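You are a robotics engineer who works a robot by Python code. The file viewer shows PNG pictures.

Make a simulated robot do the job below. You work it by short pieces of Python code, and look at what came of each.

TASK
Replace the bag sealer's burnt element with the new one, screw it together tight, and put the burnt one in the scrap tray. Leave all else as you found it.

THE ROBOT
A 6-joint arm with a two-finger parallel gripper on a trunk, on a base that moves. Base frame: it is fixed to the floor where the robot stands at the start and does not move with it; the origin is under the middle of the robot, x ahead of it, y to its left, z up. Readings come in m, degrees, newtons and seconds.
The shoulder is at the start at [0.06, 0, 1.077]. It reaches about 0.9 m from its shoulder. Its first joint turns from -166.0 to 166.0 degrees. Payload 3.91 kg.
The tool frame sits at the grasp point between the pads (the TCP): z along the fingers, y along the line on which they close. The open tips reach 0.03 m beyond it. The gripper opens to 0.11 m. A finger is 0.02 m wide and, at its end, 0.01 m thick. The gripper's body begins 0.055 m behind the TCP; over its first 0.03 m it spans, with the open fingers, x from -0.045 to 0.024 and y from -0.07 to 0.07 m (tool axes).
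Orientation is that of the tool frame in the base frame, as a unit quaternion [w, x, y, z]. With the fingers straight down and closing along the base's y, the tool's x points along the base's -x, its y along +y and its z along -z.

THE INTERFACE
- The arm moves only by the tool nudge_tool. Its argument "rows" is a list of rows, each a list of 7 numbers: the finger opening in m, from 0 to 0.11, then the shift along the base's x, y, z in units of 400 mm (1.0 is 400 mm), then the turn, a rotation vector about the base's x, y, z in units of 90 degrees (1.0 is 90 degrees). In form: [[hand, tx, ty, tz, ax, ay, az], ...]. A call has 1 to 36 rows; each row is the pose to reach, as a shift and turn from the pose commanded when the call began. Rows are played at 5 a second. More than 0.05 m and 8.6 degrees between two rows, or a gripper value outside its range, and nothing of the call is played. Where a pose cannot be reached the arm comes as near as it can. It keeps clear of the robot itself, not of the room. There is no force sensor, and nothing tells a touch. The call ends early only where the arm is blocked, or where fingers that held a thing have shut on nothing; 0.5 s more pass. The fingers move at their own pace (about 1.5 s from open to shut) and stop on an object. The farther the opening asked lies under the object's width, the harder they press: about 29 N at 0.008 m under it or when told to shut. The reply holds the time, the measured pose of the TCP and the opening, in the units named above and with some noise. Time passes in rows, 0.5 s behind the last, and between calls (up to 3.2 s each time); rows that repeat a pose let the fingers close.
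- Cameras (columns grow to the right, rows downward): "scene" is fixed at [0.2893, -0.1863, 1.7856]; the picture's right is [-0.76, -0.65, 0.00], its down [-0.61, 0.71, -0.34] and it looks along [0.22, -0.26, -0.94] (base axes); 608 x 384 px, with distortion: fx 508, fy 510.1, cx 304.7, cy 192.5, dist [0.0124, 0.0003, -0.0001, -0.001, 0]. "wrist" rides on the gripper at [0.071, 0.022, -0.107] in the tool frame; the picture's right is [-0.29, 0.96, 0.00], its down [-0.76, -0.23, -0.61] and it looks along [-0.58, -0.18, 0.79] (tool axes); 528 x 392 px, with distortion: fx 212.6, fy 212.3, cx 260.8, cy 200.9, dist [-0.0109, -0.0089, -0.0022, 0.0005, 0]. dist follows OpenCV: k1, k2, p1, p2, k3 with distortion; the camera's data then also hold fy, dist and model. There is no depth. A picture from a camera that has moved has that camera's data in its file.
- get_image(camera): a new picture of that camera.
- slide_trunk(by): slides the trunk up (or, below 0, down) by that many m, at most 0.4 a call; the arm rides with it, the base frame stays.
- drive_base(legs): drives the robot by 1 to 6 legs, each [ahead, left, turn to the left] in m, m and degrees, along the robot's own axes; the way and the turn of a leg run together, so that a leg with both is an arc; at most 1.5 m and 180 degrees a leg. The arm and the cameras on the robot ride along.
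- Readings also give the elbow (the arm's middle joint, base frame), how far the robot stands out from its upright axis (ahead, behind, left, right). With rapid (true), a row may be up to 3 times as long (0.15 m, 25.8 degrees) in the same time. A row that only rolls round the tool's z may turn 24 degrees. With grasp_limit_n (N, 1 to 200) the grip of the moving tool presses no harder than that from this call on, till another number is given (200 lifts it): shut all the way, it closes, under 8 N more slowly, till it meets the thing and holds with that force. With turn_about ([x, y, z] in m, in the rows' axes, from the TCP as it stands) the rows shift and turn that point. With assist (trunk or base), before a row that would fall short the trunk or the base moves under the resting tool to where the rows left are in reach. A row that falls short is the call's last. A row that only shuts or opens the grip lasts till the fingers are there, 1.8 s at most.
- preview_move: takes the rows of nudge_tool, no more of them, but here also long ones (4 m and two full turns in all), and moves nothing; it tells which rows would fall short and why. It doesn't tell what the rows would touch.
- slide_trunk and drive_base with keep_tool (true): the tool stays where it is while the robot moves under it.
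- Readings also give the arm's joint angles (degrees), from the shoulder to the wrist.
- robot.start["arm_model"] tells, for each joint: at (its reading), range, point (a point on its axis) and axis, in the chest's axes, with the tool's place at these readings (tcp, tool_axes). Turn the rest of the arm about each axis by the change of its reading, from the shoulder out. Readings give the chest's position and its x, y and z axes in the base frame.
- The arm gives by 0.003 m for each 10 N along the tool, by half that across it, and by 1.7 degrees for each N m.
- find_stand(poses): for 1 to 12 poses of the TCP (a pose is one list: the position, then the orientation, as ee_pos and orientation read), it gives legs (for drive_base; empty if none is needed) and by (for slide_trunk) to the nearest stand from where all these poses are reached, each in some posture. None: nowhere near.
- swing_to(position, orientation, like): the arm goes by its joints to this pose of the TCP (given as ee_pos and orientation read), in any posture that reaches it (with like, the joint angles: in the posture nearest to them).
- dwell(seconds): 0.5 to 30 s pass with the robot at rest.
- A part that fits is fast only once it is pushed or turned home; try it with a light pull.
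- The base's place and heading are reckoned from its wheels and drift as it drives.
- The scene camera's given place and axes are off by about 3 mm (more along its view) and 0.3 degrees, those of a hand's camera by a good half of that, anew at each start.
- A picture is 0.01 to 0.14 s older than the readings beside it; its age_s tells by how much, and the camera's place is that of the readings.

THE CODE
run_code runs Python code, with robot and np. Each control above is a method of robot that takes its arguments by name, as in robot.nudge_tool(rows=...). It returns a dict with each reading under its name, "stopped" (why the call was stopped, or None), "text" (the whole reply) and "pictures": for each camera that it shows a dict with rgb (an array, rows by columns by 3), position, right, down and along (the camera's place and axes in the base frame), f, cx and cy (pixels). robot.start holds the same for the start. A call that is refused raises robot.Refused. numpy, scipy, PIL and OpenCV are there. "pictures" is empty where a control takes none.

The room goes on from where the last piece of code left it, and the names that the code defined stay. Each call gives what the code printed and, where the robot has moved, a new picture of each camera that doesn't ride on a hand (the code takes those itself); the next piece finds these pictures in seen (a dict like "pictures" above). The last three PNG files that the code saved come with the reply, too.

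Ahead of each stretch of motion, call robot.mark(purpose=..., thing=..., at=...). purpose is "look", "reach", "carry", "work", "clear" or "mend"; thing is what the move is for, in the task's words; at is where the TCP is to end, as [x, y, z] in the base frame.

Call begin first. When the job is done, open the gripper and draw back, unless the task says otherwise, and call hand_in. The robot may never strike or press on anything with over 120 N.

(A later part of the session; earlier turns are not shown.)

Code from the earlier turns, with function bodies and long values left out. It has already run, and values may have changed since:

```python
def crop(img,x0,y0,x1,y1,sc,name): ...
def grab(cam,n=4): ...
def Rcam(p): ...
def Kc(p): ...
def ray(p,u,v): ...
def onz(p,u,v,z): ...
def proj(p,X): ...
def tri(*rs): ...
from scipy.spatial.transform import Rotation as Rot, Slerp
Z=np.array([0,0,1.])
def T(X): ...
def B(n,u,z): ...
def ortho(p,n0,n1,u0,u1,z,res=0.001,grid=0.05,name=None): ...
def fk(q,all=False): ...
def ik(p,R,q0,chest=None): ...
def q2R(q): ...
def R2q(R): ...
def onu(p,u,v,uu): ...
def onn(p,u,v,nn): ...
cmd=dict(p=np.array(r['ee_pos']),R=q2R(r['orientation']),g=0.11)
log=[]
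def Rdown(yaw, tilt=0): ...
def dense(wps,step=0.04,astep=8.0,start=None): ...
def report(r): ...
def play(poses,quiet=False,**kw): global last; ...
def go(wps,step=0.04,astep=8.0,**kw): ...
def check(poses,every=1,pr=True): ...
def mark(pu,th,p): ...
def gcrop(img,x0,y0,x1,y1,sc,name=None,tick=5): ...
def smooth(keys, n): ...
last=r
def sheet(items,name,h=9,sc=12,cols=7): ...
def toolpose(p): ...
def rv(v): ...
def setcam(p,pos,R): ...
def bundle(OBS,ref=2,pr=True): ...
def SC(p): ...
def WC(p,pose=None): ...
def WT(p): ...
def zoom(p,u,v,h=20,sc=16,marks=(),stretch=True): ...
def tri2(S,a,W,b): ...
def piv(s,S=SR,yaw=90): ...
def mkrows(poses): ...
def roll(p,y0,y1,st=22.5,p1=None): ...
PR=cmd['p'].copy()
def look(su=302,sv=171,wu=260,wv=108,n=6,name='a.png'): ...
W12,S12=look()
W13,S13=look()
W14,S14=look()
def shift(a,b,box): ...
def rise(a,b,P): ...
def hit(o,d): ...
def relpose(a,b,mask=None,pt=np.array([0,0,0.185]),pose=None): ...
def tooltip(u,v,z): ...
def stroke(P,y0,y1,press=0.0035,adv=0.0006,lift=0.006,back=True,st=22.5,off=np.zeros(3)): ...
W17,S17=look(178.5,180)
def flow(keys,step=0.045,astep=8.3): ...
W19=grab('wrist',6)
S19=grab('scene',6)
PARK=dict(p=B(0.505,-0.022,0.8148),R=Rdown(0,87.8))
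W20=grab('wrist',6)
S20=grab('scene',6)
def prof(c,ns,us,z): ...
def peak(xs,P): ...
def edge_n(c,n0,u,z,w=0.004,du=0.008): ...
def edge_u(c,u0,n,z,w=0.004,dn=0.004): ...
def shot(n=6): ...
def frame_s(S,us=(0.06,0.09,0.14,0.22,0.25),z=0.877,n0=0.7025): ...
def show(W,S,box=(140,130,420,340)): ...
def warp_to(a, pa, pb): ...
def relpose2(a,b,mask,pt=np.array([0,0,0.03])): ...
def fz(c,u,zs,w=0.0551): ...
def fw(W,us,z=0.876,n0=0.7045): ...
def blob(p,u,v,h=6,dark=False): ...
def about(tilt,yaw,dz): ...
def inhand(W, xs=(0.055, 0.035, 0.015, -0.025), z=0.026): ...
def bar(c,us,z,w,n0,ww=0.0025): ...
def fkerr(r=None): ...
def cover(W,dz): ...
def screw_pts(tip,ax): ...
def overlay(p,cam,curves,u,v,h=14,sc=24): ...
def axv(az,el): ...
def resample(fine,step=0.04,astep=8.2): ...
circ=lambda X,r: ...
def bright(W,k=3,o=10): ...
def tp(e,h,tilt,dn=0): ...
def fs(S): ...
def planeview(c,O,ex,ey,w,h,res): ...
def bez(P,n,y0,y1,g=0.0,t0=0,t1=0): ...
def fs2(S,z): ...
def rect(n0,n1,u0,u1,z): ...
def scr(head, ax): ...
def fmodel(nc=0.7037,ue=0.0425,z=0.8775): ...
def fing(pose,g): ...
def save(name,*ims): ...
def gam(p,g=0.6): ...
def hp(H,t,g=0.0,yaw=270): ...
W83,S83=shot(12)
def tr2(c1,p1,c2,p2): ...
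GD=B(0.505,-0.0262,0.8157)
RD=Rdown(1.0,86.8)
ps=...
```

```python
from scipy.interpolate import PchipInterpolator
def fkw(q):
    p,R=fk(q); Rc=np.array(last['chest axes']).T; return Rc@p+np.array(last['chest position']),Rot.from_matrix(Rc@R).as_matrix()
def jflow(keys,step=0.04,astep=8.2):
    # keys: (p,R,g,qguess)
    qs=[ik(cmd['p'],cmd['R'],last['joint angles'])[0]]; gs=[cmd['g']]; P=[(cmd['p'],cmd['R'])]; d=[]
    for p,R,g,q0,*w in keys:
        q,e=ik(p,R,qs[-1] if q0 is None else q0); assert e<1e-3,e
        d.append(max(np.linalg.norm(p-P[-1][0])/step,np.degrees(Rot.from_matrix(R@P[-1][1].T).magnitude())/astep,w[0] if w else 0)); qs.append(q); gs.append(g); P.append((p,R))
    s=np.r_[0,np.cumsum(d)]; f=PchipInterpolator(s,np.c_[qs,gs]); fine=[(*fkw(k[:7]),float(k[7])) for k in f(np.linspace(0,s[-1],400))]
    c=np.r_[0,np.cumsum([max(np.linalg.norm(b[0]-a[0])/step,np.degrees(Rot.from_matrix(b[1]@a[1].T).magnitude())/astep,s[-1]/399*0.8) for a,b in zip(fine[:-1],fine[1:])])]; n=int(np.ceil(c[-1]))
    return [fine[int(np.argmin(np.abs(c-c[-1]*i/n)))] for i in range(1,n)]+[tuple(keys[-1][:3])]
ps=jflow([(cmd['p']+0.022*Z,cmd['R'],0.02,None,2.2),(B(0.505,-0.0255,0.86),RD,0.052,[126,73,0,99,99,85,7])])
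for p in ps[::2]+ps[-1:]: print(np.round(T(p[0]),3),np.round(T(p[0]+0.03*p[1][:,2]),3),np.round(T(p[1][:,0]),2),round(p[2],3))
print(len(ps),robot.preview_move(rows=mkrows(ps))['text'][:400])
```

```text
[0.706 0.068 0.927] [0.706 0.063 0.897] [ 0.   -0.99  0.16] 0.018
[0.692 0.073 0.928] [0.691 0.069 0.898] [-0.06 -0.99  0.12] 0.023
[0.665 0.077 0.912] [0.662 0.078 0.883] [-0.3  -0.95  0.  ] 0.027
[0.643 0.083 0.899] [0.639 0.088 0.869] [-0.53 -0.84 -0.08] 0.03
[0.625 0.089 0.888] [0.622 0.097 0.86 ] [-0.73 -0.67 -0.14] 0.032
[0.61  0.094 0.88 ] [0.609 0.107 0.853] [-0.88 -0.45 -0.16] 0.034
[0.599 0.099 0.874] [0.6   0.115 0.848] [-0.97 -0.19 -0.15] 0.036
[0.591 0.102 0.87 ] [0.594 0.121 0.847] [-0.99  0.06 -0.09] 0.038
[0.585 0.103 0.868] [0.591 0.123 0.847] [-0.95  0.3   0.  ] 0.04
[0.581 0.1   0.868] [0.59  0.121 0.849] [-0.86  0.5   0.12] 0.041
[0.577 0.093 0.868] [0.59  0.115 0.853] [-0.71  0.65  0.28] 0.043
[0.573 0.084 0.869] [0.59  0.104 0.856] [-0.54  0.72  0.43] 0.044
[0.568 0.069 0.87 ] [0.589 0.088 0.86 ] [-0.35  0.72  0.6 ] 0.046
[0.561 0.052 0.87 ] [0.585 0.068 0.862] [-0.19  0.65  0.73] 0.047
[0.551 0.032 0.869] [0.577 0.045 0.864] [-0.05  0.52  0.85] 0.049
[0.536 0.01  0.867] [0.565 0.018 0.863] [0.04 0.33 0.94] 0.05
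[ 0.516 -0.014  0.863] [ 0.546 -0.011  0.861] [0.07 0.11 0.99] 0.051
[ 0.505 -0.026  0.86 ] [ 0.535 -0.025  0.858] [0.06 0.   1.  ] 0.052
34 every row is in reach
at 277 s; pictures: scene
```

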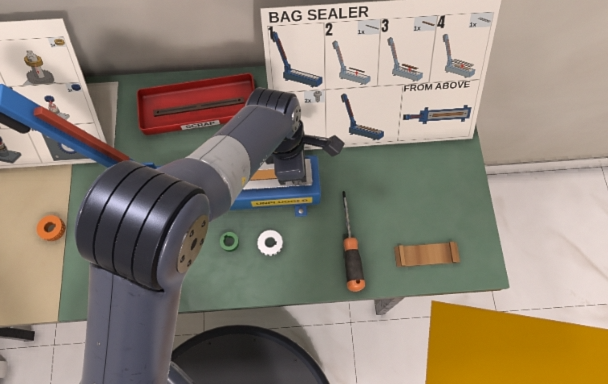

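```python
ps=flow([(0.7039,0.0695,0.9102,270,9,0.016),(0.7039,0.0695,0.925,269,9,0.017),(0.695,0.066,0.94,245,6,0.022),(0.62,0.04,0.95,140,0,0.04),(0.56,0.0,0.935,50,20,0.05),(0.515,-0.022,0.885,8,72,0.052),(0.505,-0.0255,0.86,1,86.8,0.052)],astep=8.45)
ps=[(cmd['p']+0.012*Z,cmd['R'],0.016)]+ps
print(len(ps)); q=check(ps,4)
ok=np.abs(q-[126,73,0,99,99,85,7]).max()<6
if ok:
    mark('clear','right screw',ps[2][0]); play(ps[:len(ps)-36] if len(ps)>36 else ps[:1])
    mark('reach','screwdriver',GD); r=play(ps[len(ps)-36:] if len(ps)>36 else ps[1:]); print(fkerr())
    W84,S84=shot(12)
    show(W84,S84,(140,130,420,310))
    save('b.png',np.vstack([np.hstack([zoom(W84,198,99,h=20,sc=10),zoom(S84,302,171,h=10,sc=20),zoom(S84,178,179,h=10,sc=20)]),np.hstack([zoom(W19,194,100,h=20,sc=10),zoom(S19,302,171,h=10,sc=20),zoom(S19,178,179,h=10,sc=20)])]))
    print(frame_s(S84,(0.05,0.07,0.1,0.14,0.18,0.22,0.26,0.3)))
```

```text
38
0 [  72.   48.    0.   76.  -10.   52. -111.] 0.0 elb [0.472 0.218 1.34 ] wr [0.704 0.102 1.125]
4 [ 74.  47.   0.  74.  -6.  59. -84.] 0.0 elb [0.463 0.212 1.344] wr [0.702 0.082 1.145]
8 [ 77.  45.   0.  76.  -3.  60. -56.] 0.0 elb [0.449 0.205 1.352] wr [0.679 0.062 1.151]
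12 [ 80.  43.   0.  81.  -0.  57. -27.] 0.0 elb [0.43  0.201 1.363] wr [0.647 0.049 1.154]
16 [83. 41.  0. 84.  0. 55.  4.] 0.0 elb [0.415 0.199 1.371] wr [0.619 0.039 1.155]
20 [87. 41.  0. 84.  2. 58. 32.] 0.0 elb [0.408 0.187 1.369] wr [0.601 0.015 1.152]
24 [93. 43.  0. 83. 11. 61. 53.] 0.0 elb [0.396 0.163 1.364] wr [ 0.565 -0.027  1.143]
28 [103.  43.   0.  88.  29.  57.  62.] 0.0 elb [0.367 0.137 1.361] wr [ 0.49  -0.062  1.117]
32 [116.  50.   0.  96.  63.  59.  41.] 0.0 elb [0.33  0.086 1.333] wr [ 0.384 -0.072  1.04 ]
36 [126.  67.   0.  99.  93.  78.  14.] 0.0 elb [0.301 0.012 1.245] wr [ 0.309 -0.039  0.912]
37 [127.  73.   0.  98.  97.  86.   9.] 0.0 elb [ 0.297 -0.006  1.208] wr [ 0.3   -0.029  0.871]
t 278.3 cmd [0.7026 0.069  0.9332] err mm [-0.4 -0.1  0.3] deg [ 0.02 -0.12  0.25] g 0.019 q [71.9, 47.5, 0.0, 75.6, -9.6, 54.4, -104.9] stop None
t 286.6 cmd [ 0.505  -0.0255  0.86  ] err mm [-0.8 -0.9 -0.3] deg [-0.2   0.05 -0.34] g 0.0498 q [126.6, 73.6, 0.0, 98.0, 97.3, 85.7, 8.0] stop None
(array([0.3, 0.9, 0.7]), array([-0.37, -0.03, -0.29]), [-0.517, 0.073])
([0.702, 0.7021, 0.7026, 0.7026, 0.703, 0.7034, 0.7032, 0.7036], 0.0413)
at 287 s; pictures: scene, a.png, c.png, b.png
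```

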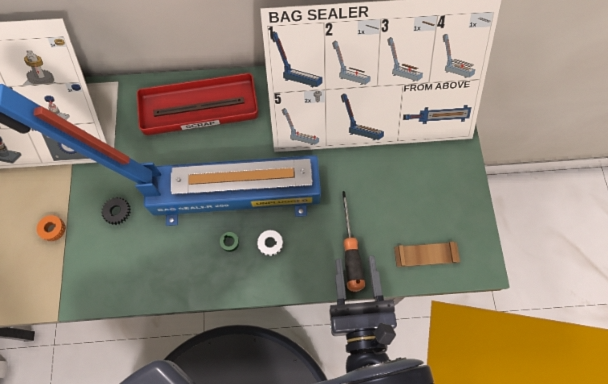

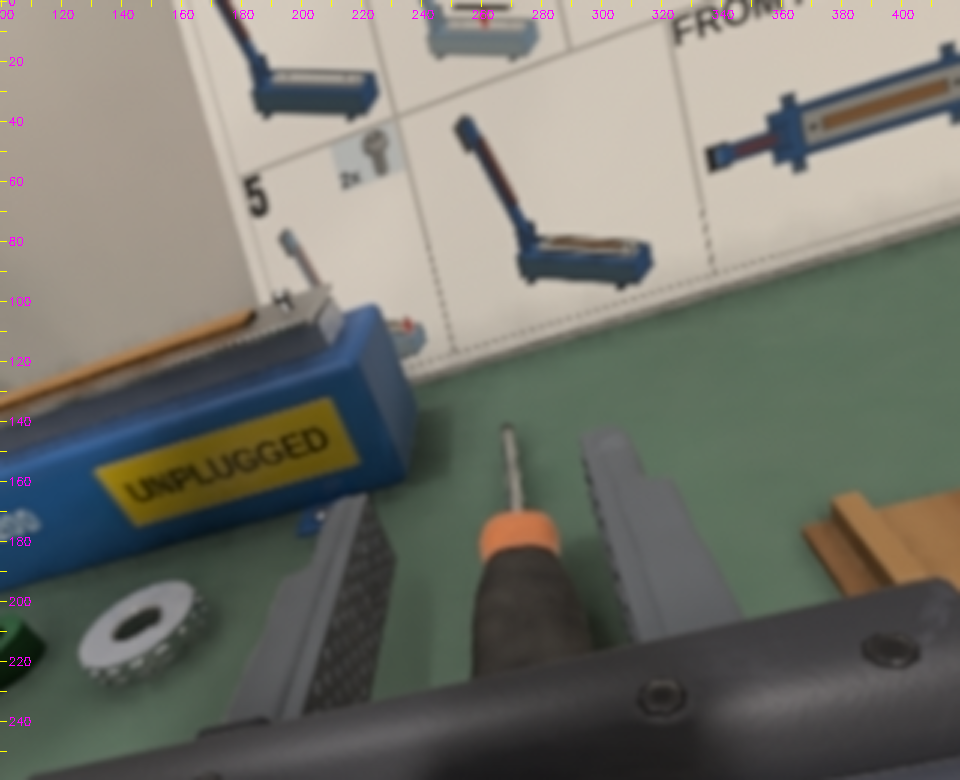

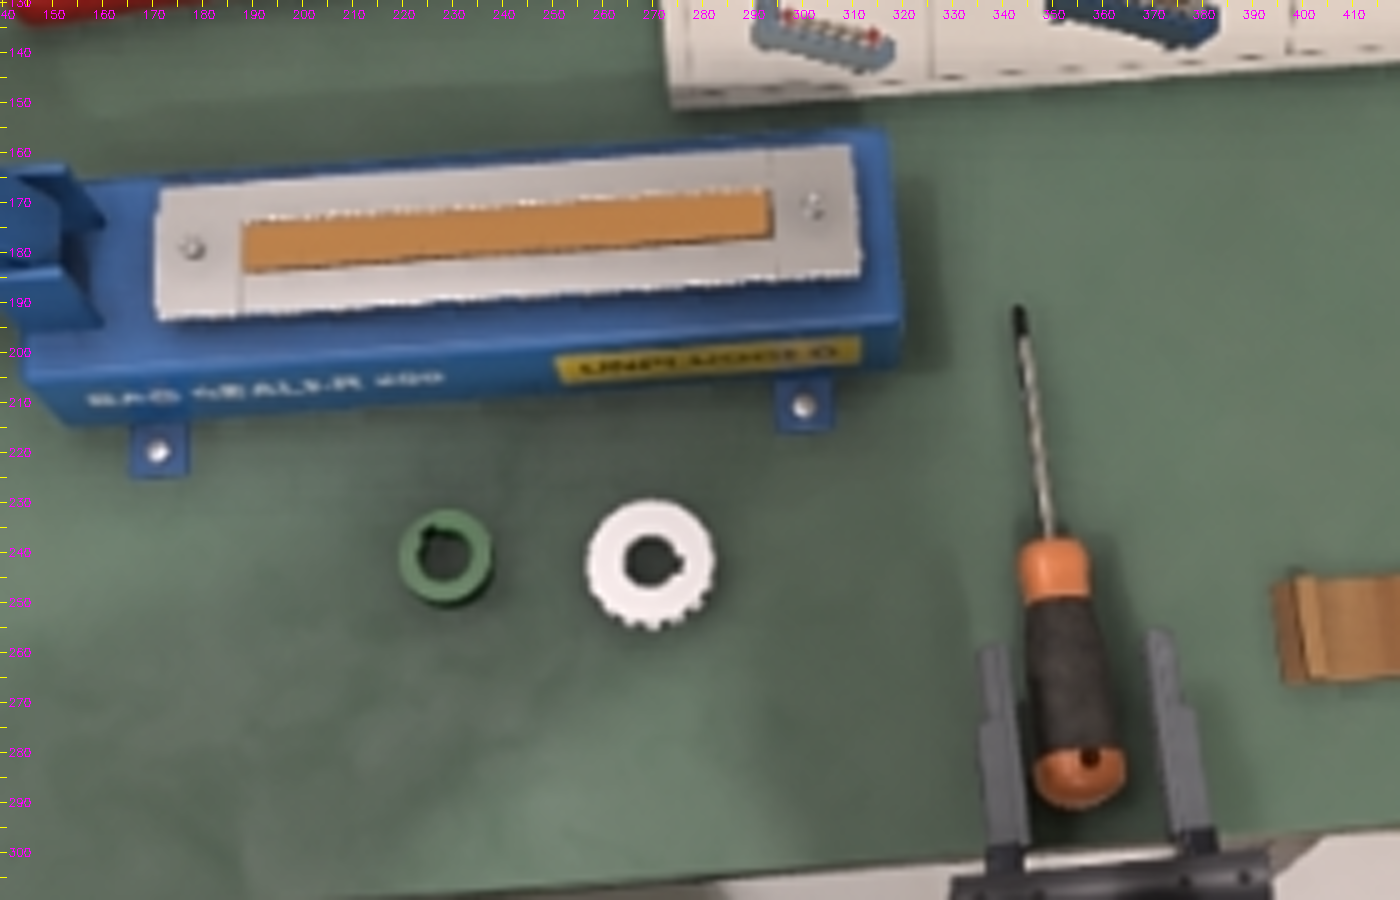

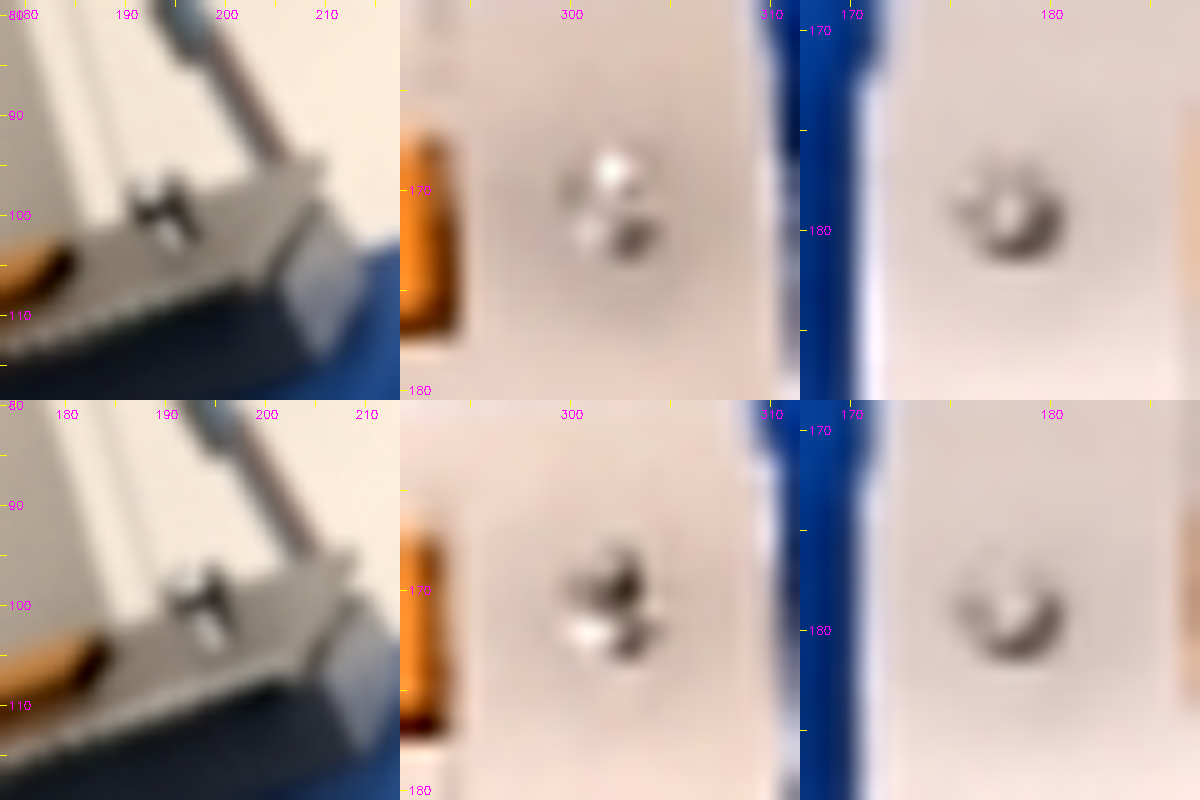

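```python
print(T(onz(WC(W84,W84['cmd']),268.2,141,0.8069)))
mark('reach','screwdriver',GD)
r=play([(GD+0.022*Z,RD,0.05),(GD+0.006*Z,RD,0.046),(GD,RD,0.046)]); print(fkerr())
W85,S85=shot(10)
save('a.png',gcrop(W19['rgb'],210,95,310,235,7,tick=5),gcrop(W85['rgb'],210,95,310,235,7,tick=5))
save('b.png',gcrop(S19['rgb'],320,180,390,310,7),gcrop(S85['rgb'],320,180,390,310,7))
```

```text
[ 0.6831 -0.0219  0.8069]
t 287.5 cmd [ 0.505  -0.0262  0.8157] err mm [-0.3  0.3  0.8] deg [-0.01 -0.14  0.06] g 0.0458 q [126.7, 80.7, 0.0, 92.8, 97.0, 86.1, 6.3] stop None
(array([0.1, 0.4, 1.8]), array([-0.18, -0.13,  0.06]), [-0.517, 0.073])
at 288 s; pictures: scene, a.png, b.png
```

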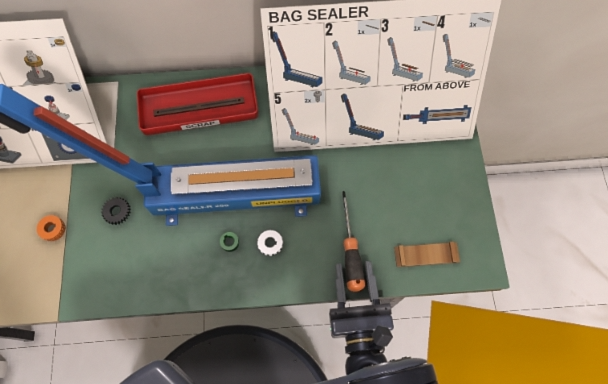

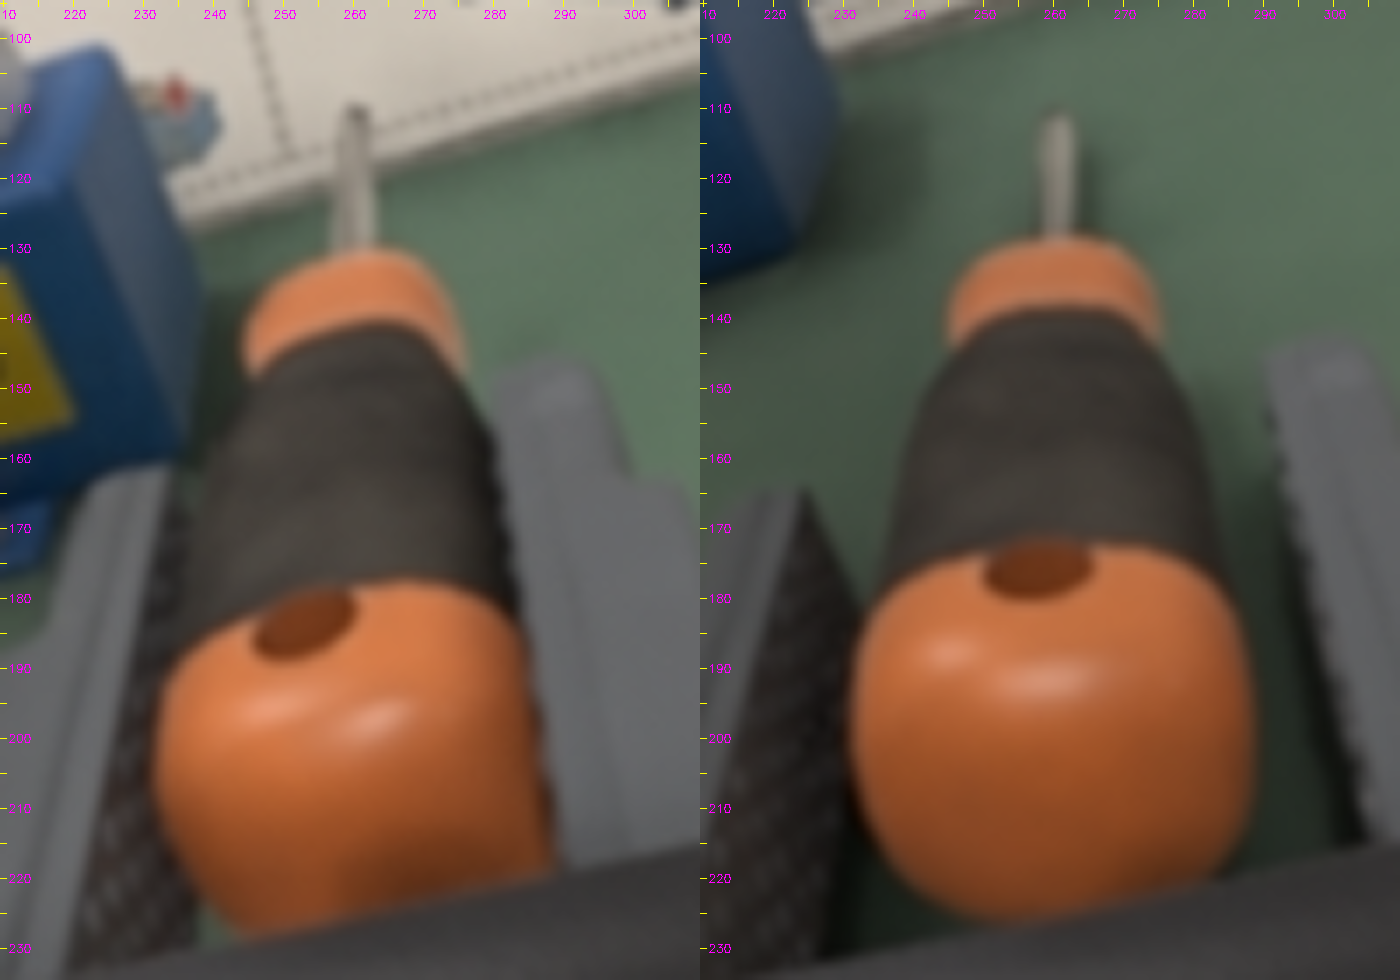

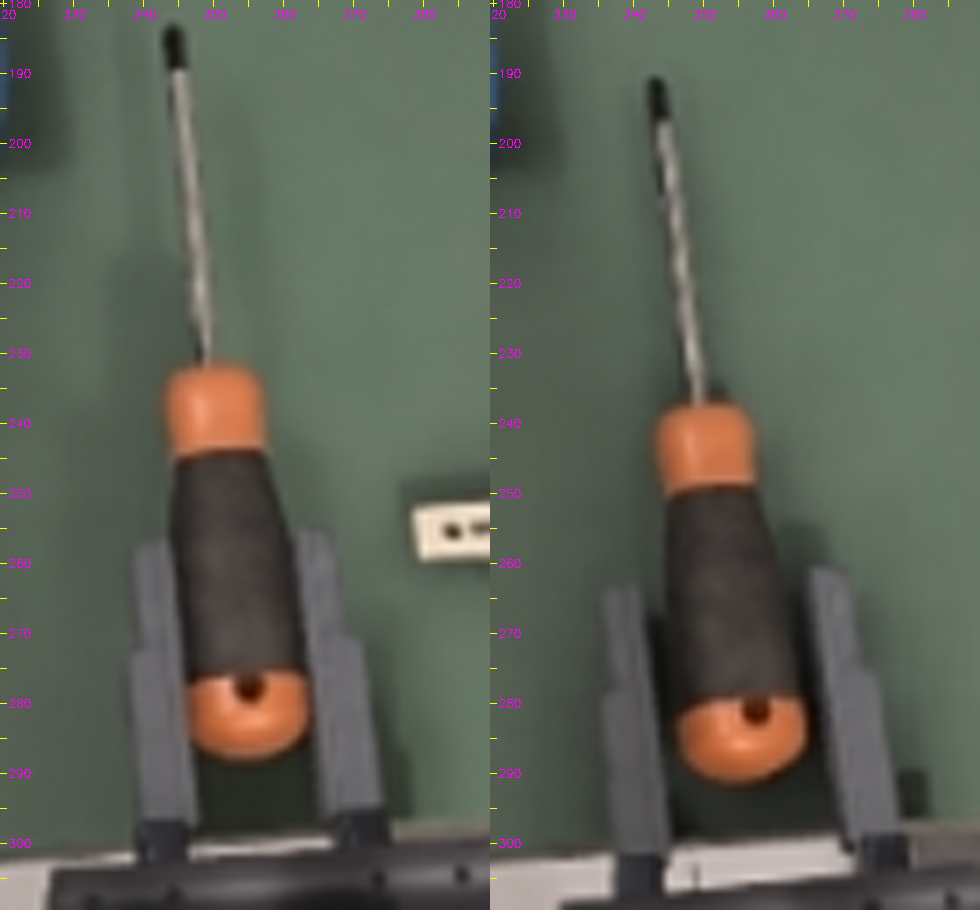

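```python
r=play([(GD,RD,0.0)],grasp_limit_n=200); print(fkerr())
mark('carry','screwdriver',PR+0.012*Z)
r=play([(GD+0.012*Z,RD,0.0),(B(0.505,-0.025,0.87),Rdown(1,85),0.0)]); print(fkerr())
W86,S86=shot(10)
save('a.png',gcrop(W19['rgb'],210,95,310,235,7,tick=5),gcrop(W86['rgb'],210,95,310,235,7,tick=5))
save('b.png',zoom(W19,260,114,h=12,sc=24),zoom(W86,260,114,h=12,sc=24),gcrop(S86['rgb'],320,170,390,300,5))
```

```text
t 288.3 cmd [ 0.505  -0.0262  0.8157] err mm [0.4 0.3 0.8] deg [ 0.07  0.07 -0.1 ] g 0.033 q [126.6, 80.7, 0.0, 92.8, 97.1, 86.0, 6.4] stop None
(array([0.7, 0.4, 1.5]), array([-0.08, -0.04,  0.04]), [-0.517, 0.073])
t 289.2 cmd [ 0.505 -0.025  0.87 ] err mm [-0.2  0.6  0.4] deg [-0.05  0.06 -0.05] g 0.033 q [126.5, 70.7, 0.0, 99.7, 96.8, 83.7, 9.4] stop None
(array([0.5, 1.3, 1.5]), array([-0.2 ,  0.06, -0.1 ]), [-0.517, 0.073])
at 289 s; pictures: scene, a.png, b.png
```

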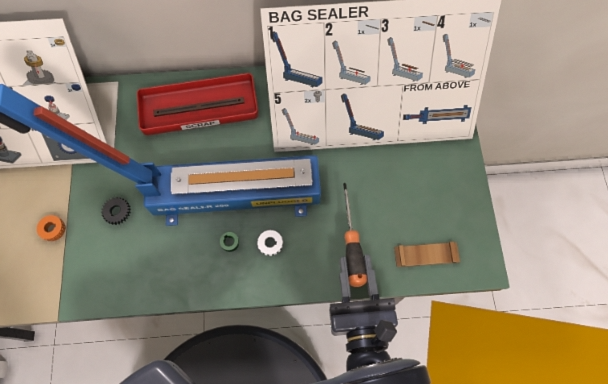

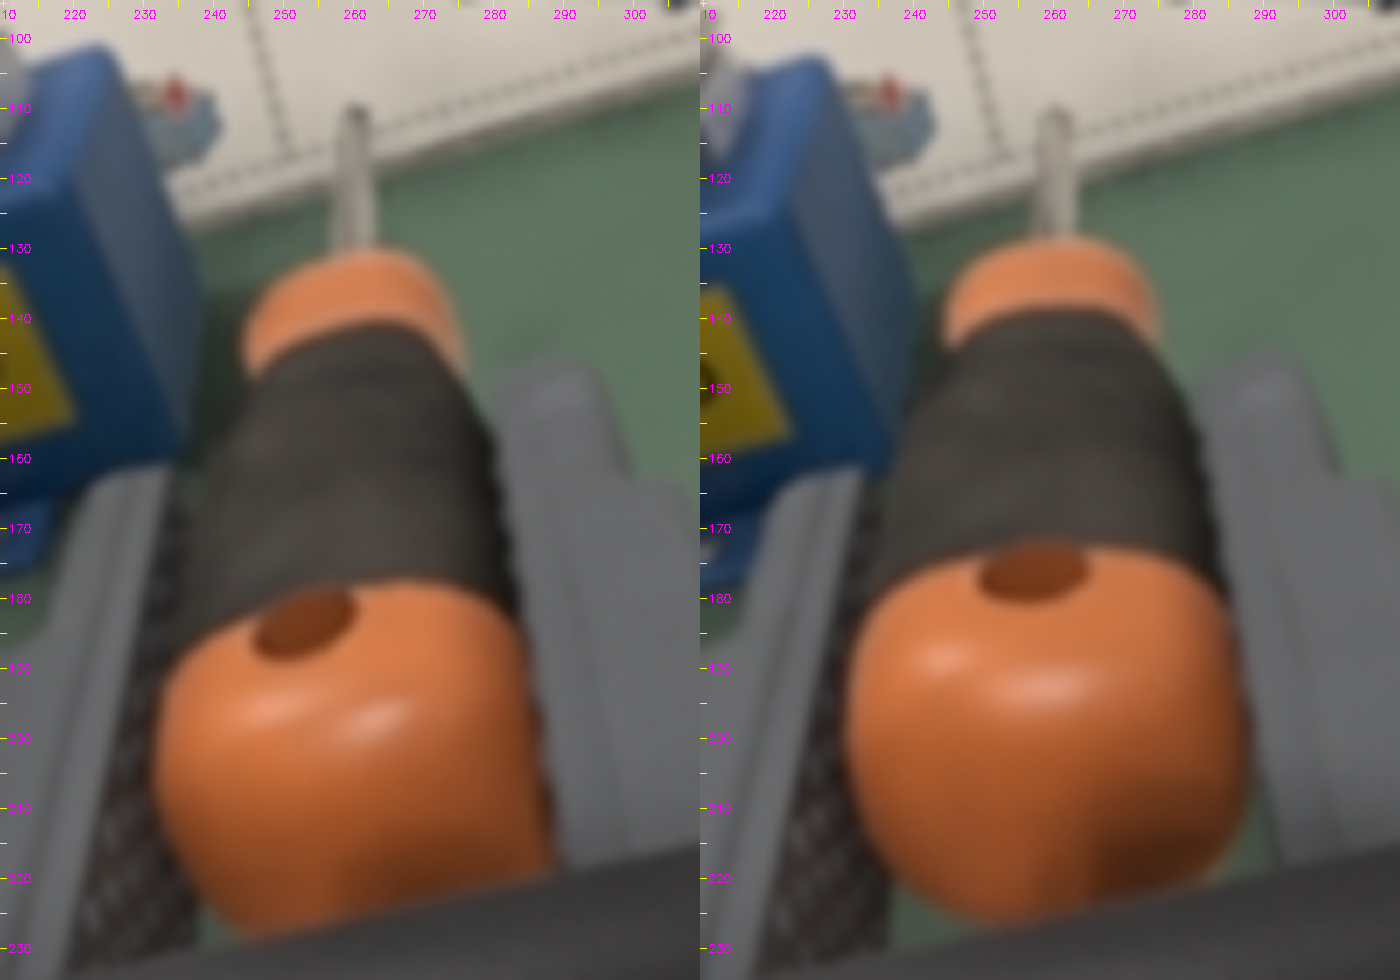

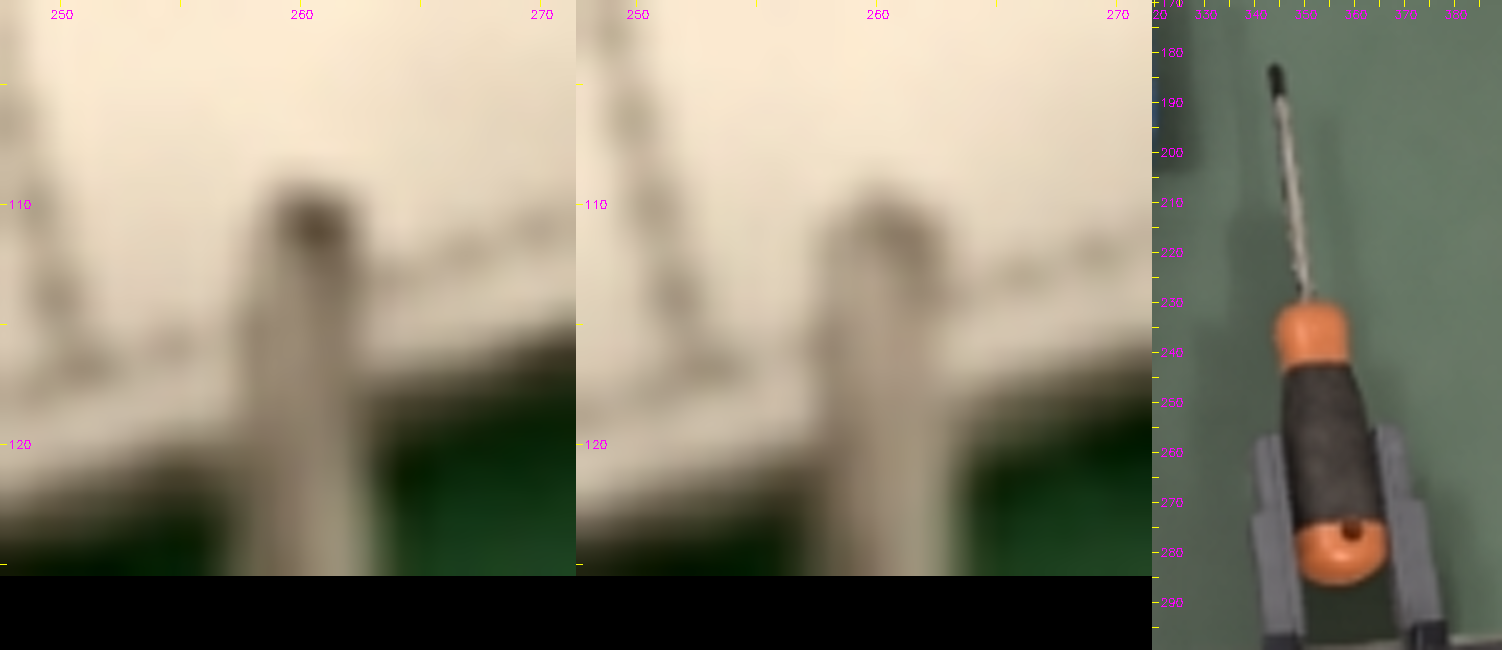

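```python
def tk(n,u,z,yaw,t,L=0.179): return (*T(B(n,u,z)-L*Rdown(yaw,t)[:,2]),yaw,t,0.0)
hov=PR+0.0115*Z
ps=flow([(0.505,-0.025,0.87,1,85,0.0),tk(0.685,-0.015,0.895,15,60),tk(0.692,0.01,0.915,50,25),tk(0.70,0.045,0.912,105,5),(*T(hov),135,0,0.0)])
q=check(ps,3); print([np.round(T(p[0]+0.179*p[1][:,2]),3).tolist() for p in ps])
pv=robot.preview_move(rows=mkrows(ps))['text']; print(pv[:200])
if pv.startswith('every row'):
    mark('carry','screwdriver',hov); r=play(ps); print(fkerr())
    W87,S87=shot(10)
    save('a.png',zoom(W87,260,108,h=20,sc=14),zoom(S87,302,169,h=14,sc=20),zoom(W87,260,165,h=70,sc=4,stretch=False))
```

```text
0 [125.  61.   0.  99.  91.  77.  20.] 0.0 elb [0.297 0.029 1.278] wr [ 0.311 -0.052  0.95 ]
3 [118.  44.   0.  90.  65.  68.  51.] 0.0 elb [0.311 0.107 1.358] wr [ 0.375 -0.105  1.104]
6 [107.  41.   0.  73.  41.  74.  71.] 0.0 elb [0.346 0.138 1.371] wr [ 0.485 -0.122  1.208]
9 [97. 45.  0. 55. 24. 86. 74.] 0.0 elb [0.391 0.142 1.353] wr [ 0.593 -0.113  1.265]
12 [89. 47.  0. 48. 13. 91. 63.] 0.0 elb [0.424 0.159 1.345] wr [ 0.665 -0.069  1.284]
15 [81. 45.  0. 50.  5. 90. 48.] 0.0 elb [0.437 0.188 1.353] wr [ 0.704 -0.008  1.293]
18 [77. 42.  0. 57.  1. 84. 28.] 0.0 elb [0.43  0.212 1.368] wr [0.708 0.038 1.289]
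20 [76. 40.  0. 62. -0. 78. 14.] 0.0 elb [0.425 0.222 1.375] wr [0.702 0.058 1.276]
[[0.686, -0.023, 0.869], [0.686, -0.023, 0.882], [0.686, -0.02, 0.892], [0.685, -0.011, 0.897], [0.685, -0.003, 0.901], [0.687, 0.003, 0.905], [0.689, 0.008, 0.91], [0.691, 0.01, 0.913], [0.693, 0.01, 0.915], [0.692, 0.01, 0.915], [0.691, 0.012, 0.913], [0.691, 0.016, 0.913], [0.693, 0.022, 0.913], [0.695, 0.028, 0.912], [0.697, 0.034, 0.912], [0.699, 0.04, 0.912], [0.7, 0.044, 0.912], [0.7, 0.047, 0.91], [0.701, 0.05, 0.906], [0.702, 0.054, 0.899], [0.702, 0.058, 0.892]]
every row is in reach
t 294.3 cmd [0.7023 0.0581 1.0711] err mm [-1.7  0.2  0.5] deg [ 0.   -0.11 -0.11] g 0.033 q [76.0, 39.3, 0.0, 62.9, 0.0, 77.7, 14.3] stop None
(array([-0.5, -0.6,  1.6]), array([-0.07, -0.1 , -0.16]), [-0.517, 0.073])
at 294 s; pictures: scene, a.png
```

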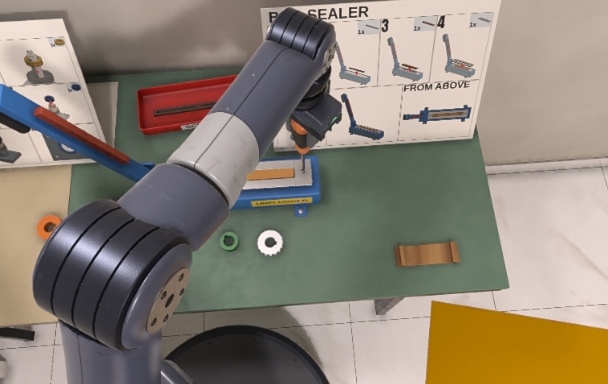

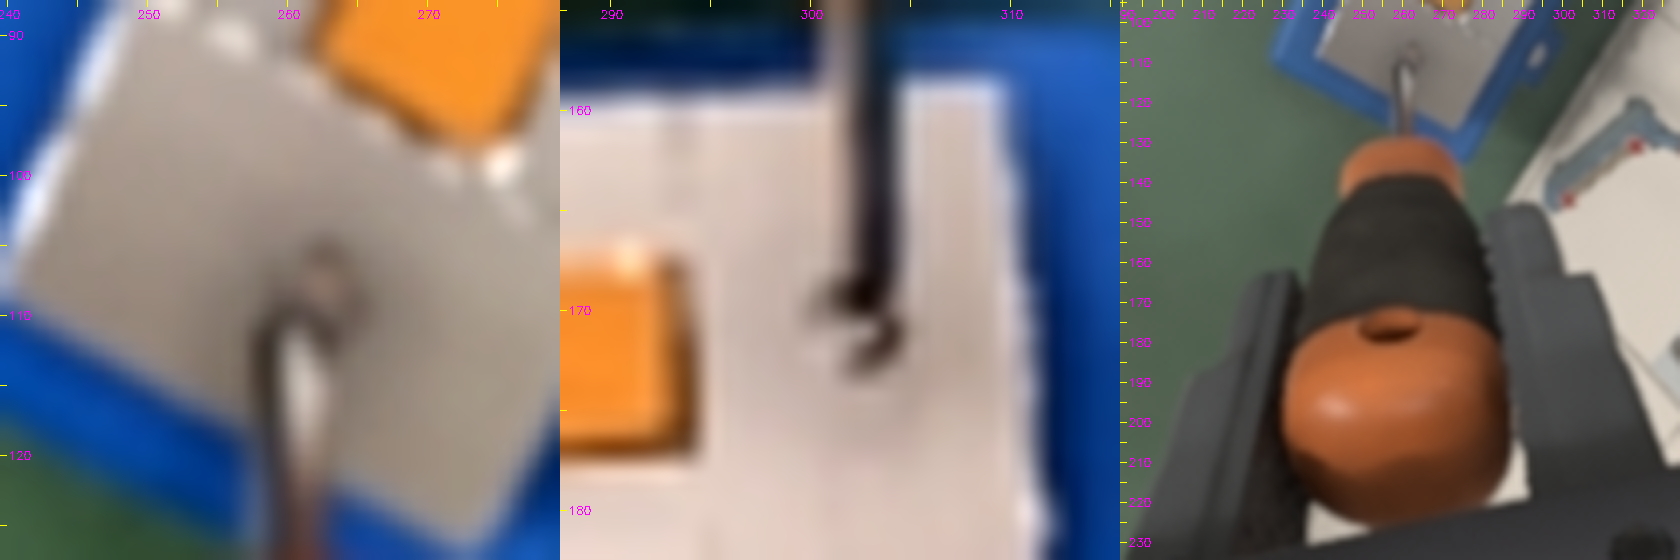

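```python
def shaftx(S,y0,y1,x0,x1):
    I=S['rgb'][y0:y1,x0:x1].astype(float).mean(2).mean(0); bg=np.linspace(I[0],I[-1],len(I)); w=np.clip(bg-I,0,None); return round(float((w*np.arange(x0,x1)).sum()/w.sum()),2)
for k in list(range(6,20))+[87]:
    if 'S%d'%k in globals() and 'W%d'%k in globals():
        W=globals()['W%d'%k]; t,R=toolpose(W); print(k,np.round(T(t),4),round(np.degrees(np.arctan2(*T(R[:,0])[[1,0]]))),shaftx(globals()['S%d'%k],162,167,298,308))
c=WC(W87,W87['cmd'])
print(bar(c,(0.048,0.055,0.065,0.08,0.1),0.8775,0.0545,0.7037,0.004),edge_u(c,0.042,0.688,0.8775),edge_u(c,0.042,0.722,0.8775))
print('tip',T(onz(c,260.2,109.7,1.0711-0.1785)),'head',T(onz(c,261.8,108.7,0.884)))
print('scene head',T(onz(SC(S84),302,170.3,0.884)),'tip',T(onz(SC(S87),303.3,168.7,0.892)))
save('a.png',*[zoom(globals()['S%d'%k],302,167,h=10,sc=18) for k in (9,10,13,87)])
```

```text
7 [0.6812 0.0813 1.1297] 90 300.54
8 [0.7002 0.0705 1.0771] 90 302.14
9 [0.7008 0.07   1.0672] 90 301.84
10 [0.7014 0.0651 1.0628] 90 302.13
11 [0.7018 0.0566 1.0588] 90 302.66
12 [0.7025 0.0573 1.0597] -45 302.29
13 [0.7015 0.0583 1.0644] 45 302.78
14 [0.7026 0.0586 1.0614] -45 302.33
15 [0.7022 0.0581 1.0801] -45 302.04
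16 [0.7011 0.2947 1.0694] 70 302.07
17 [0.7023 0.2946 1.0604] -20 301.43
19 [ 0.5047 -0.0214  0.8596] 3 301.59
87 [0.7011 0.0578 1.0725] 135 303.11
[(0.0552, 0.7047), (0.0552, 0.7048), (0.055, 0.7048), (0.0551, 0.7048), (0.055, 0.705)] 0.0436 0.0435
tip [0.7025 0.0594 0.8926] head [0.7048 0.0595 0.884 ]
scene head [0.7024 0.0585 0.884 ] tip [0.7022 0.0559 0.892 ]
at 294 s; pictures: a.png
```

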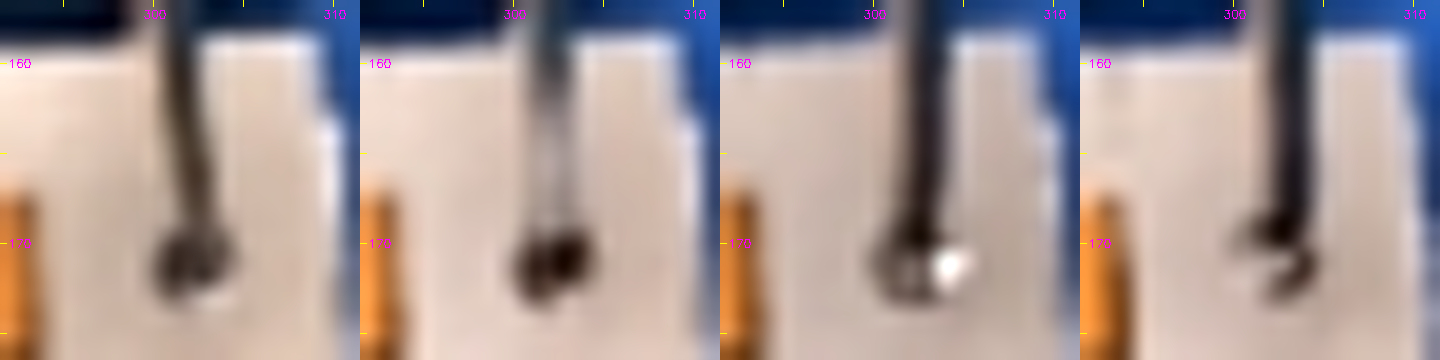

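```python
def tipoff(W,pose,left=False,px=(260.2,109.5),L=0.179):
    c=WC(W,pose); X=T(onz(c,*px,pose[0][2]-L))
    us=(0.304,0.302,0.28,0.27) if left else (0.047,0.05,0.068,0.08)
    b=np.array(bar(c,us,0.8785,0.0545,0.7035,0.004)); e0=0.311 if left else 0.042
    e=[edge_u(c,e0,n,0.8785,dn=.002) for n in (0.680,0.686,0.721,0.727)]
    return 'w',b[:,0],'tip-centre n',np.round((X[0]-b[:,1])*1e3,1),'tip-end u',np.round((X[1]-np.array(e))*1e3,1)
for k,z,y in ((11,1.0596,90),(12,1.0597,315),(13,1.0666,45),(14,1.0614,315),(15,1.0799,315),(87,1.0711,135)):
    print(k,tipoff(globals()['W%d'%k],(B(0.7023,0.0581,z),Rdown(y))))
print(17,tipoff(W17,(B(0.7031,0.2945,1.0597),Rdown(340)),True))
save('a.png',*[zoom(globals()['W%d'%k],260,110,h=10,sc=18) for k in (11,13,14,87)])
```

```text
11 ('w', array([0.0548, 0.0549, 0.0552, 0.055 ]), 'tip-centre n', array([-0.2, -0.2, -0.1, -0.2]), 'tip-end u', array([14.7, 15.4, 15.9, 14.8]))
12 ('w', array([0.054 , 0.0541, 0.0541, 0.0542]), 'tip-centre n', array([-0.4, -0.4, -0.5, -0.6]), 'tip-end u', array([14.8, 16. , 15.2, 15. ]))
13 ('w', array([0.0551, 0.0551, 0.0548, 0.0549]), 'tip-centre n', array([-0.3, -0.3, -0.4, -0.6]), 'tip-end u', array([16.4, 13.4, 16.8, 15.2]))
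14 ('w', array([0.0542, 0.0542, 0.0544, 0.0546]), 'tip-centre n', array([-0.4, -0.4, -0.3, -0.3]), 'tip-end u', array([14.7, 17.3, 14.9, 14.7]))
15 ('w', array([0.0542, 0.0542, 0.0544, 0.0545]), 'tip-centre n', array([-1.9, -1.9, -1.9, -2. ]), 'tip-end u', array([14.3, 14.3, 14.5, 14.3]))
87 ('w', array([0.055 , 0.055 , 0.0548, 0.055 ]), 'tip-centre n', array([-2.2, -2.2, -2.3, -2.3]), 'tip-end u', array([15.8, 15.7, 15.7, 20.7]))
17 ('w', array([0.0545, 0.0544, 0.0543, 0.0547]), 'tip-centre n', array([-0.3, -0.3, -0.1, -0. ]), 'tip-end u', array([-14.3, -16.6, -17.3, -16. ]))
at 294 s; pictures: a.png
```

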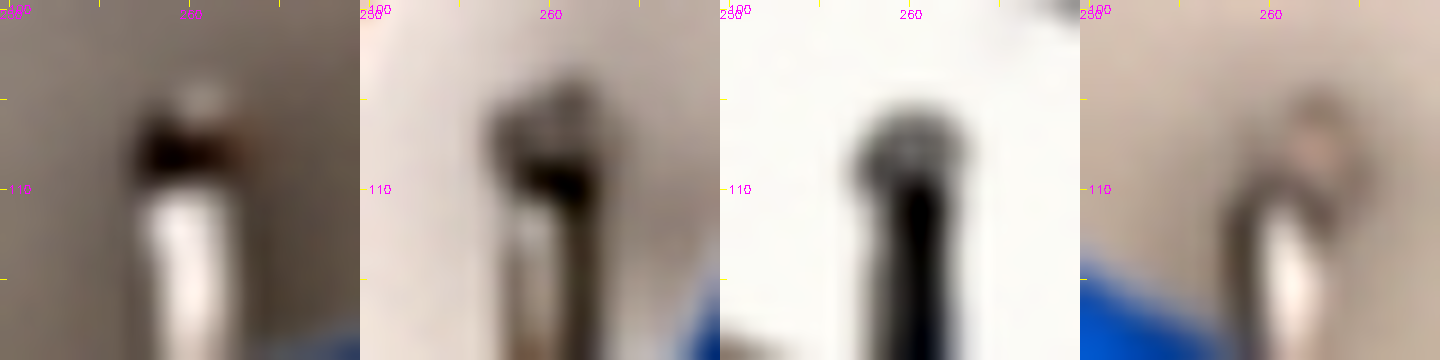

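```python
PR2=PR+B(0.0005,0.0003,0)
P=PR2+0.0044*Z; o=B(0.0007,0.0007,0)
mark('work','right screw',P)
r=play([(P+o+0.003*Z,Rdown(135),0.0),(P+o,Rdown(135),0.0),(P+0.5*o-0.002*Z,Rdown(135),0.0),(P-0.003*Z,Rdown(135),0.0)]+roll(P-0.003*Z,135,45,15)); print(fkerr())
W88,S88=shot(8)
print(tipoff(W88,(P,Rdown(45)),px=(260.2,110)),shaftx(S88,162,167,298,308))
save('a.png',zoom(W88,260,108,h=20,sc=14),zoom(S88,302,169,h=14,sc=20),zoom(W88,260,165,h=70,sc=4,stretch=False))
```

```text
t 296.7 cmd [0.7028 0.0584 1.061 ] err mm [0.2 1.7 4.6] deg [ 0.16 -0.32  0.29] g 0.033 q [75.9, 39.7, 0.0, 63.4, 0.3, 76.7, 103.9] stop None
(array([0.9, 0.4, 5.2]), array([ 0.13, -0.34,  0.27]), [-0.517, 0.073])
('w', array([0.0547, 0.0547, 0.0544, 0.0545]), 'tip-centre n', array([0.9, 0.9, 0.7, 0.5]), 'tip-end u', array([14.6, 13.1, 16.3, 16.2])) 302.54
at 297 s; pictures: scene, a.png
```

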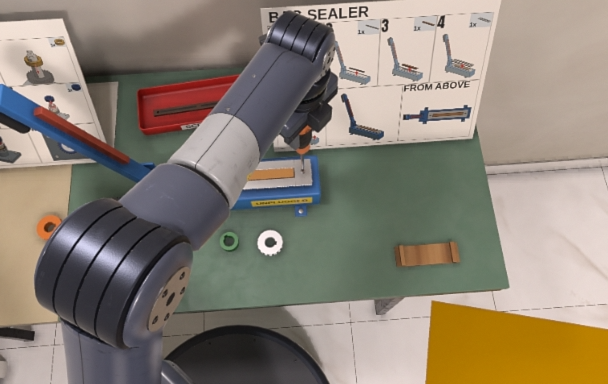

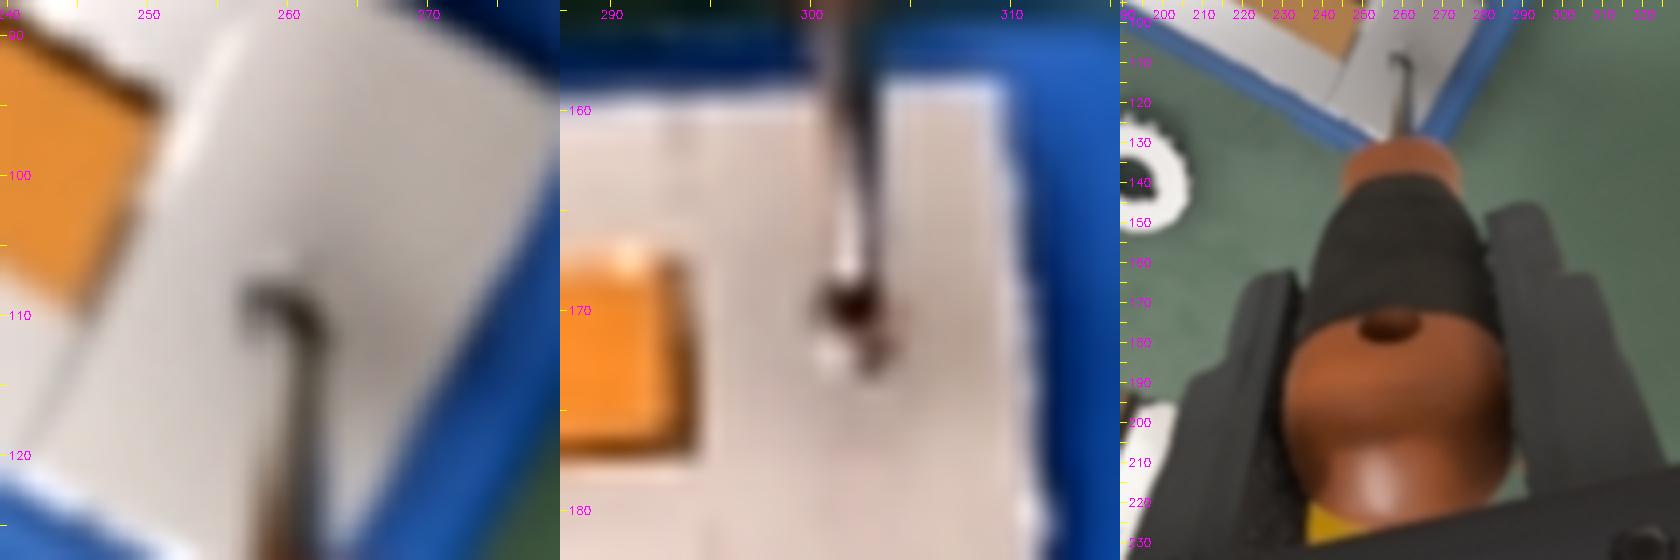

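```python
def fktip(r):
    p,R=fk(r['joint angles']); Rc=rv([0,0,-0.0026]); p=Rc@p+[0.3477,0.0556,1.0769]; return np.round(T(p)*1e3,1),np.round(T(p+0.179*(Rc@R)[:,2])*1e3,1)[:2],round(r['ee_pos'][2]*1e3,1)
for i in list(range(8,28))+[-2,-1]: print(i,*fktip(log[i][1]),round(log[i][0]['p'][2],4))
print(relpose(W13,W88))
print(relpose(W12,W14))
```

```text
8 [ 702.4   58.7 1060.2] [703.4  58.5] 1059.7 1.0596
9 [ 703.5   58.6 1060.3] [704.3  59.8] 1059.5 1.0546
10 [ 702.7   58.6 1067.1] [703.2  58.6] 1065.1 1.0666
11 [ 702.7   58.6 1061. ] [703.7  59.5] 1059.5 1.0551
12 [ 703.3   58.6 1061.7] [703.7  59. ] 1062.1 1.0576
13 [ 703.    58.7 1062.5] [703.9  58.9] 1061.6 1.0583
14 [ 703.2   58.  1063.2] [704.   58.5] 1062.1 1.059
15 [ 702.8   58.2 1063.6] [703.5  58.8] 1062.7 1.0601
16 [ 702.6   58.3 1064. ] [703.7  58.7] 1063.2 1.0608
17 [ 702.6   57.9 1063.8] [702.7  58.5] 1063.2 1.0614
18 [ 703.1   58.9 1081.3] [702.7  59.2] 1080.6 1.0799
19 [ 702.8  295.5 1070.8] [703.4 294.8] 1069.1 1.0696
20 [ 704.4  294.8 1060.5] [705.1 294.4] 1059.2 1.0547
21 [ 703.1  294.5 1060.7] [704.4 294.3] 1060.1 1.0572
22 [ 703.3  294.4 1061.8] [704.3 294.3] 1060.9 1.0578
23 [ 703.9  293.9 1062.6] [704.6 294.1] 1060.8 1.0586
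24 [ 704.2  294.4 1063.1] [704.9 294.3] 1063.0 1.0591
25 [ 704.5  294.4 1063.7] [705.2 294.2] 1062.2 1.0599
26 [ 703.7  294.8 1064.2] [704.7 294.9] 1063.4 1.0603
27 [ 703.9  294.3 1063.9] [704.6 294.8] 1063.4 1.0607
-2 [ 701.8   57.5 1072.7] [702.2  57.3] 1071.6 1.0711
-1 [ 703.7   58.8 1066.2] [704.7  59.2] 1065.6 1.061
(array([ 1.63,  0.82, -0.04]), array([ 0.03, -0.28, -0.07]), 139, 0.054)
(array([-0.08, -0.  ,  0.64]), array([-0.08, -0.06, -0.32]), 137, 0.064)
at 297 s; pictures: none, as the robot has not moved
```

```python
X,Y=tr2(WC(W86,W86['cmd']),(260.3,109.8),SC(S86),(343.9,181.9)); print(np.round(W86['cmd'][1].T@(X-W86['cmd'][0])*1e3,1))
PR2=PR+B(0,0,0.0008); P=PR2+0.0042*Z
r=play([(P+0.003*Z,Rdown(45),0.0),(P+0.007*Z,Rdown(45),0.0)]+roll(P+0.007*Z,45,315)+[(P+0.003*Z,Rdown(315),0.0)]); print(fkerr(),fktip(r))
W89,S89=shot(8)
print(tipoff(W89,W89['cmd'],px=(260.2,110),L=0.18),shaftx(S89,162,167,298,308))
print(relpose(W14,W89))
save('a.png',zoom(W89,260,108,h=20,sc=14),zoom(S89,302,169,h=14,sc=20),zoom(W14,260,108,h=20,sc=14))
```

```text
[  0.3   1.  179.9]
t 300.2 cmd [0.7023 0.0581 1.0676] err mm [-0.1  0.  -0.9] deg [-0.23  0.11 -0.19] g 0.033 q [75.9, 39.5, 0.0, 63.2, -0.2, 77.2, -165.6] stop None
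(array([-0. , -0.5,  1.6]), array([-0.24, -0.  , -0.11]), [-0.517, 0.073]) (array([ 702.3,   57.6, 1069.2]), array([702.3,  56.8]), 1066.7)
('w', array([0.0539, 0.0539, 0.0541, 0.0543]), 'tip-centre n', array([-1.7, -1.7, -1.8, -1.8]), 'tip-end u', array([14. , 14.1, 14.6, 14.2])) 303.25
(array([-1.55, -2.62,  7.86]), array([-0.25,  0.16,  0.08]), 119, 0.207)
at 300 s; pictures: scene, a.png
```

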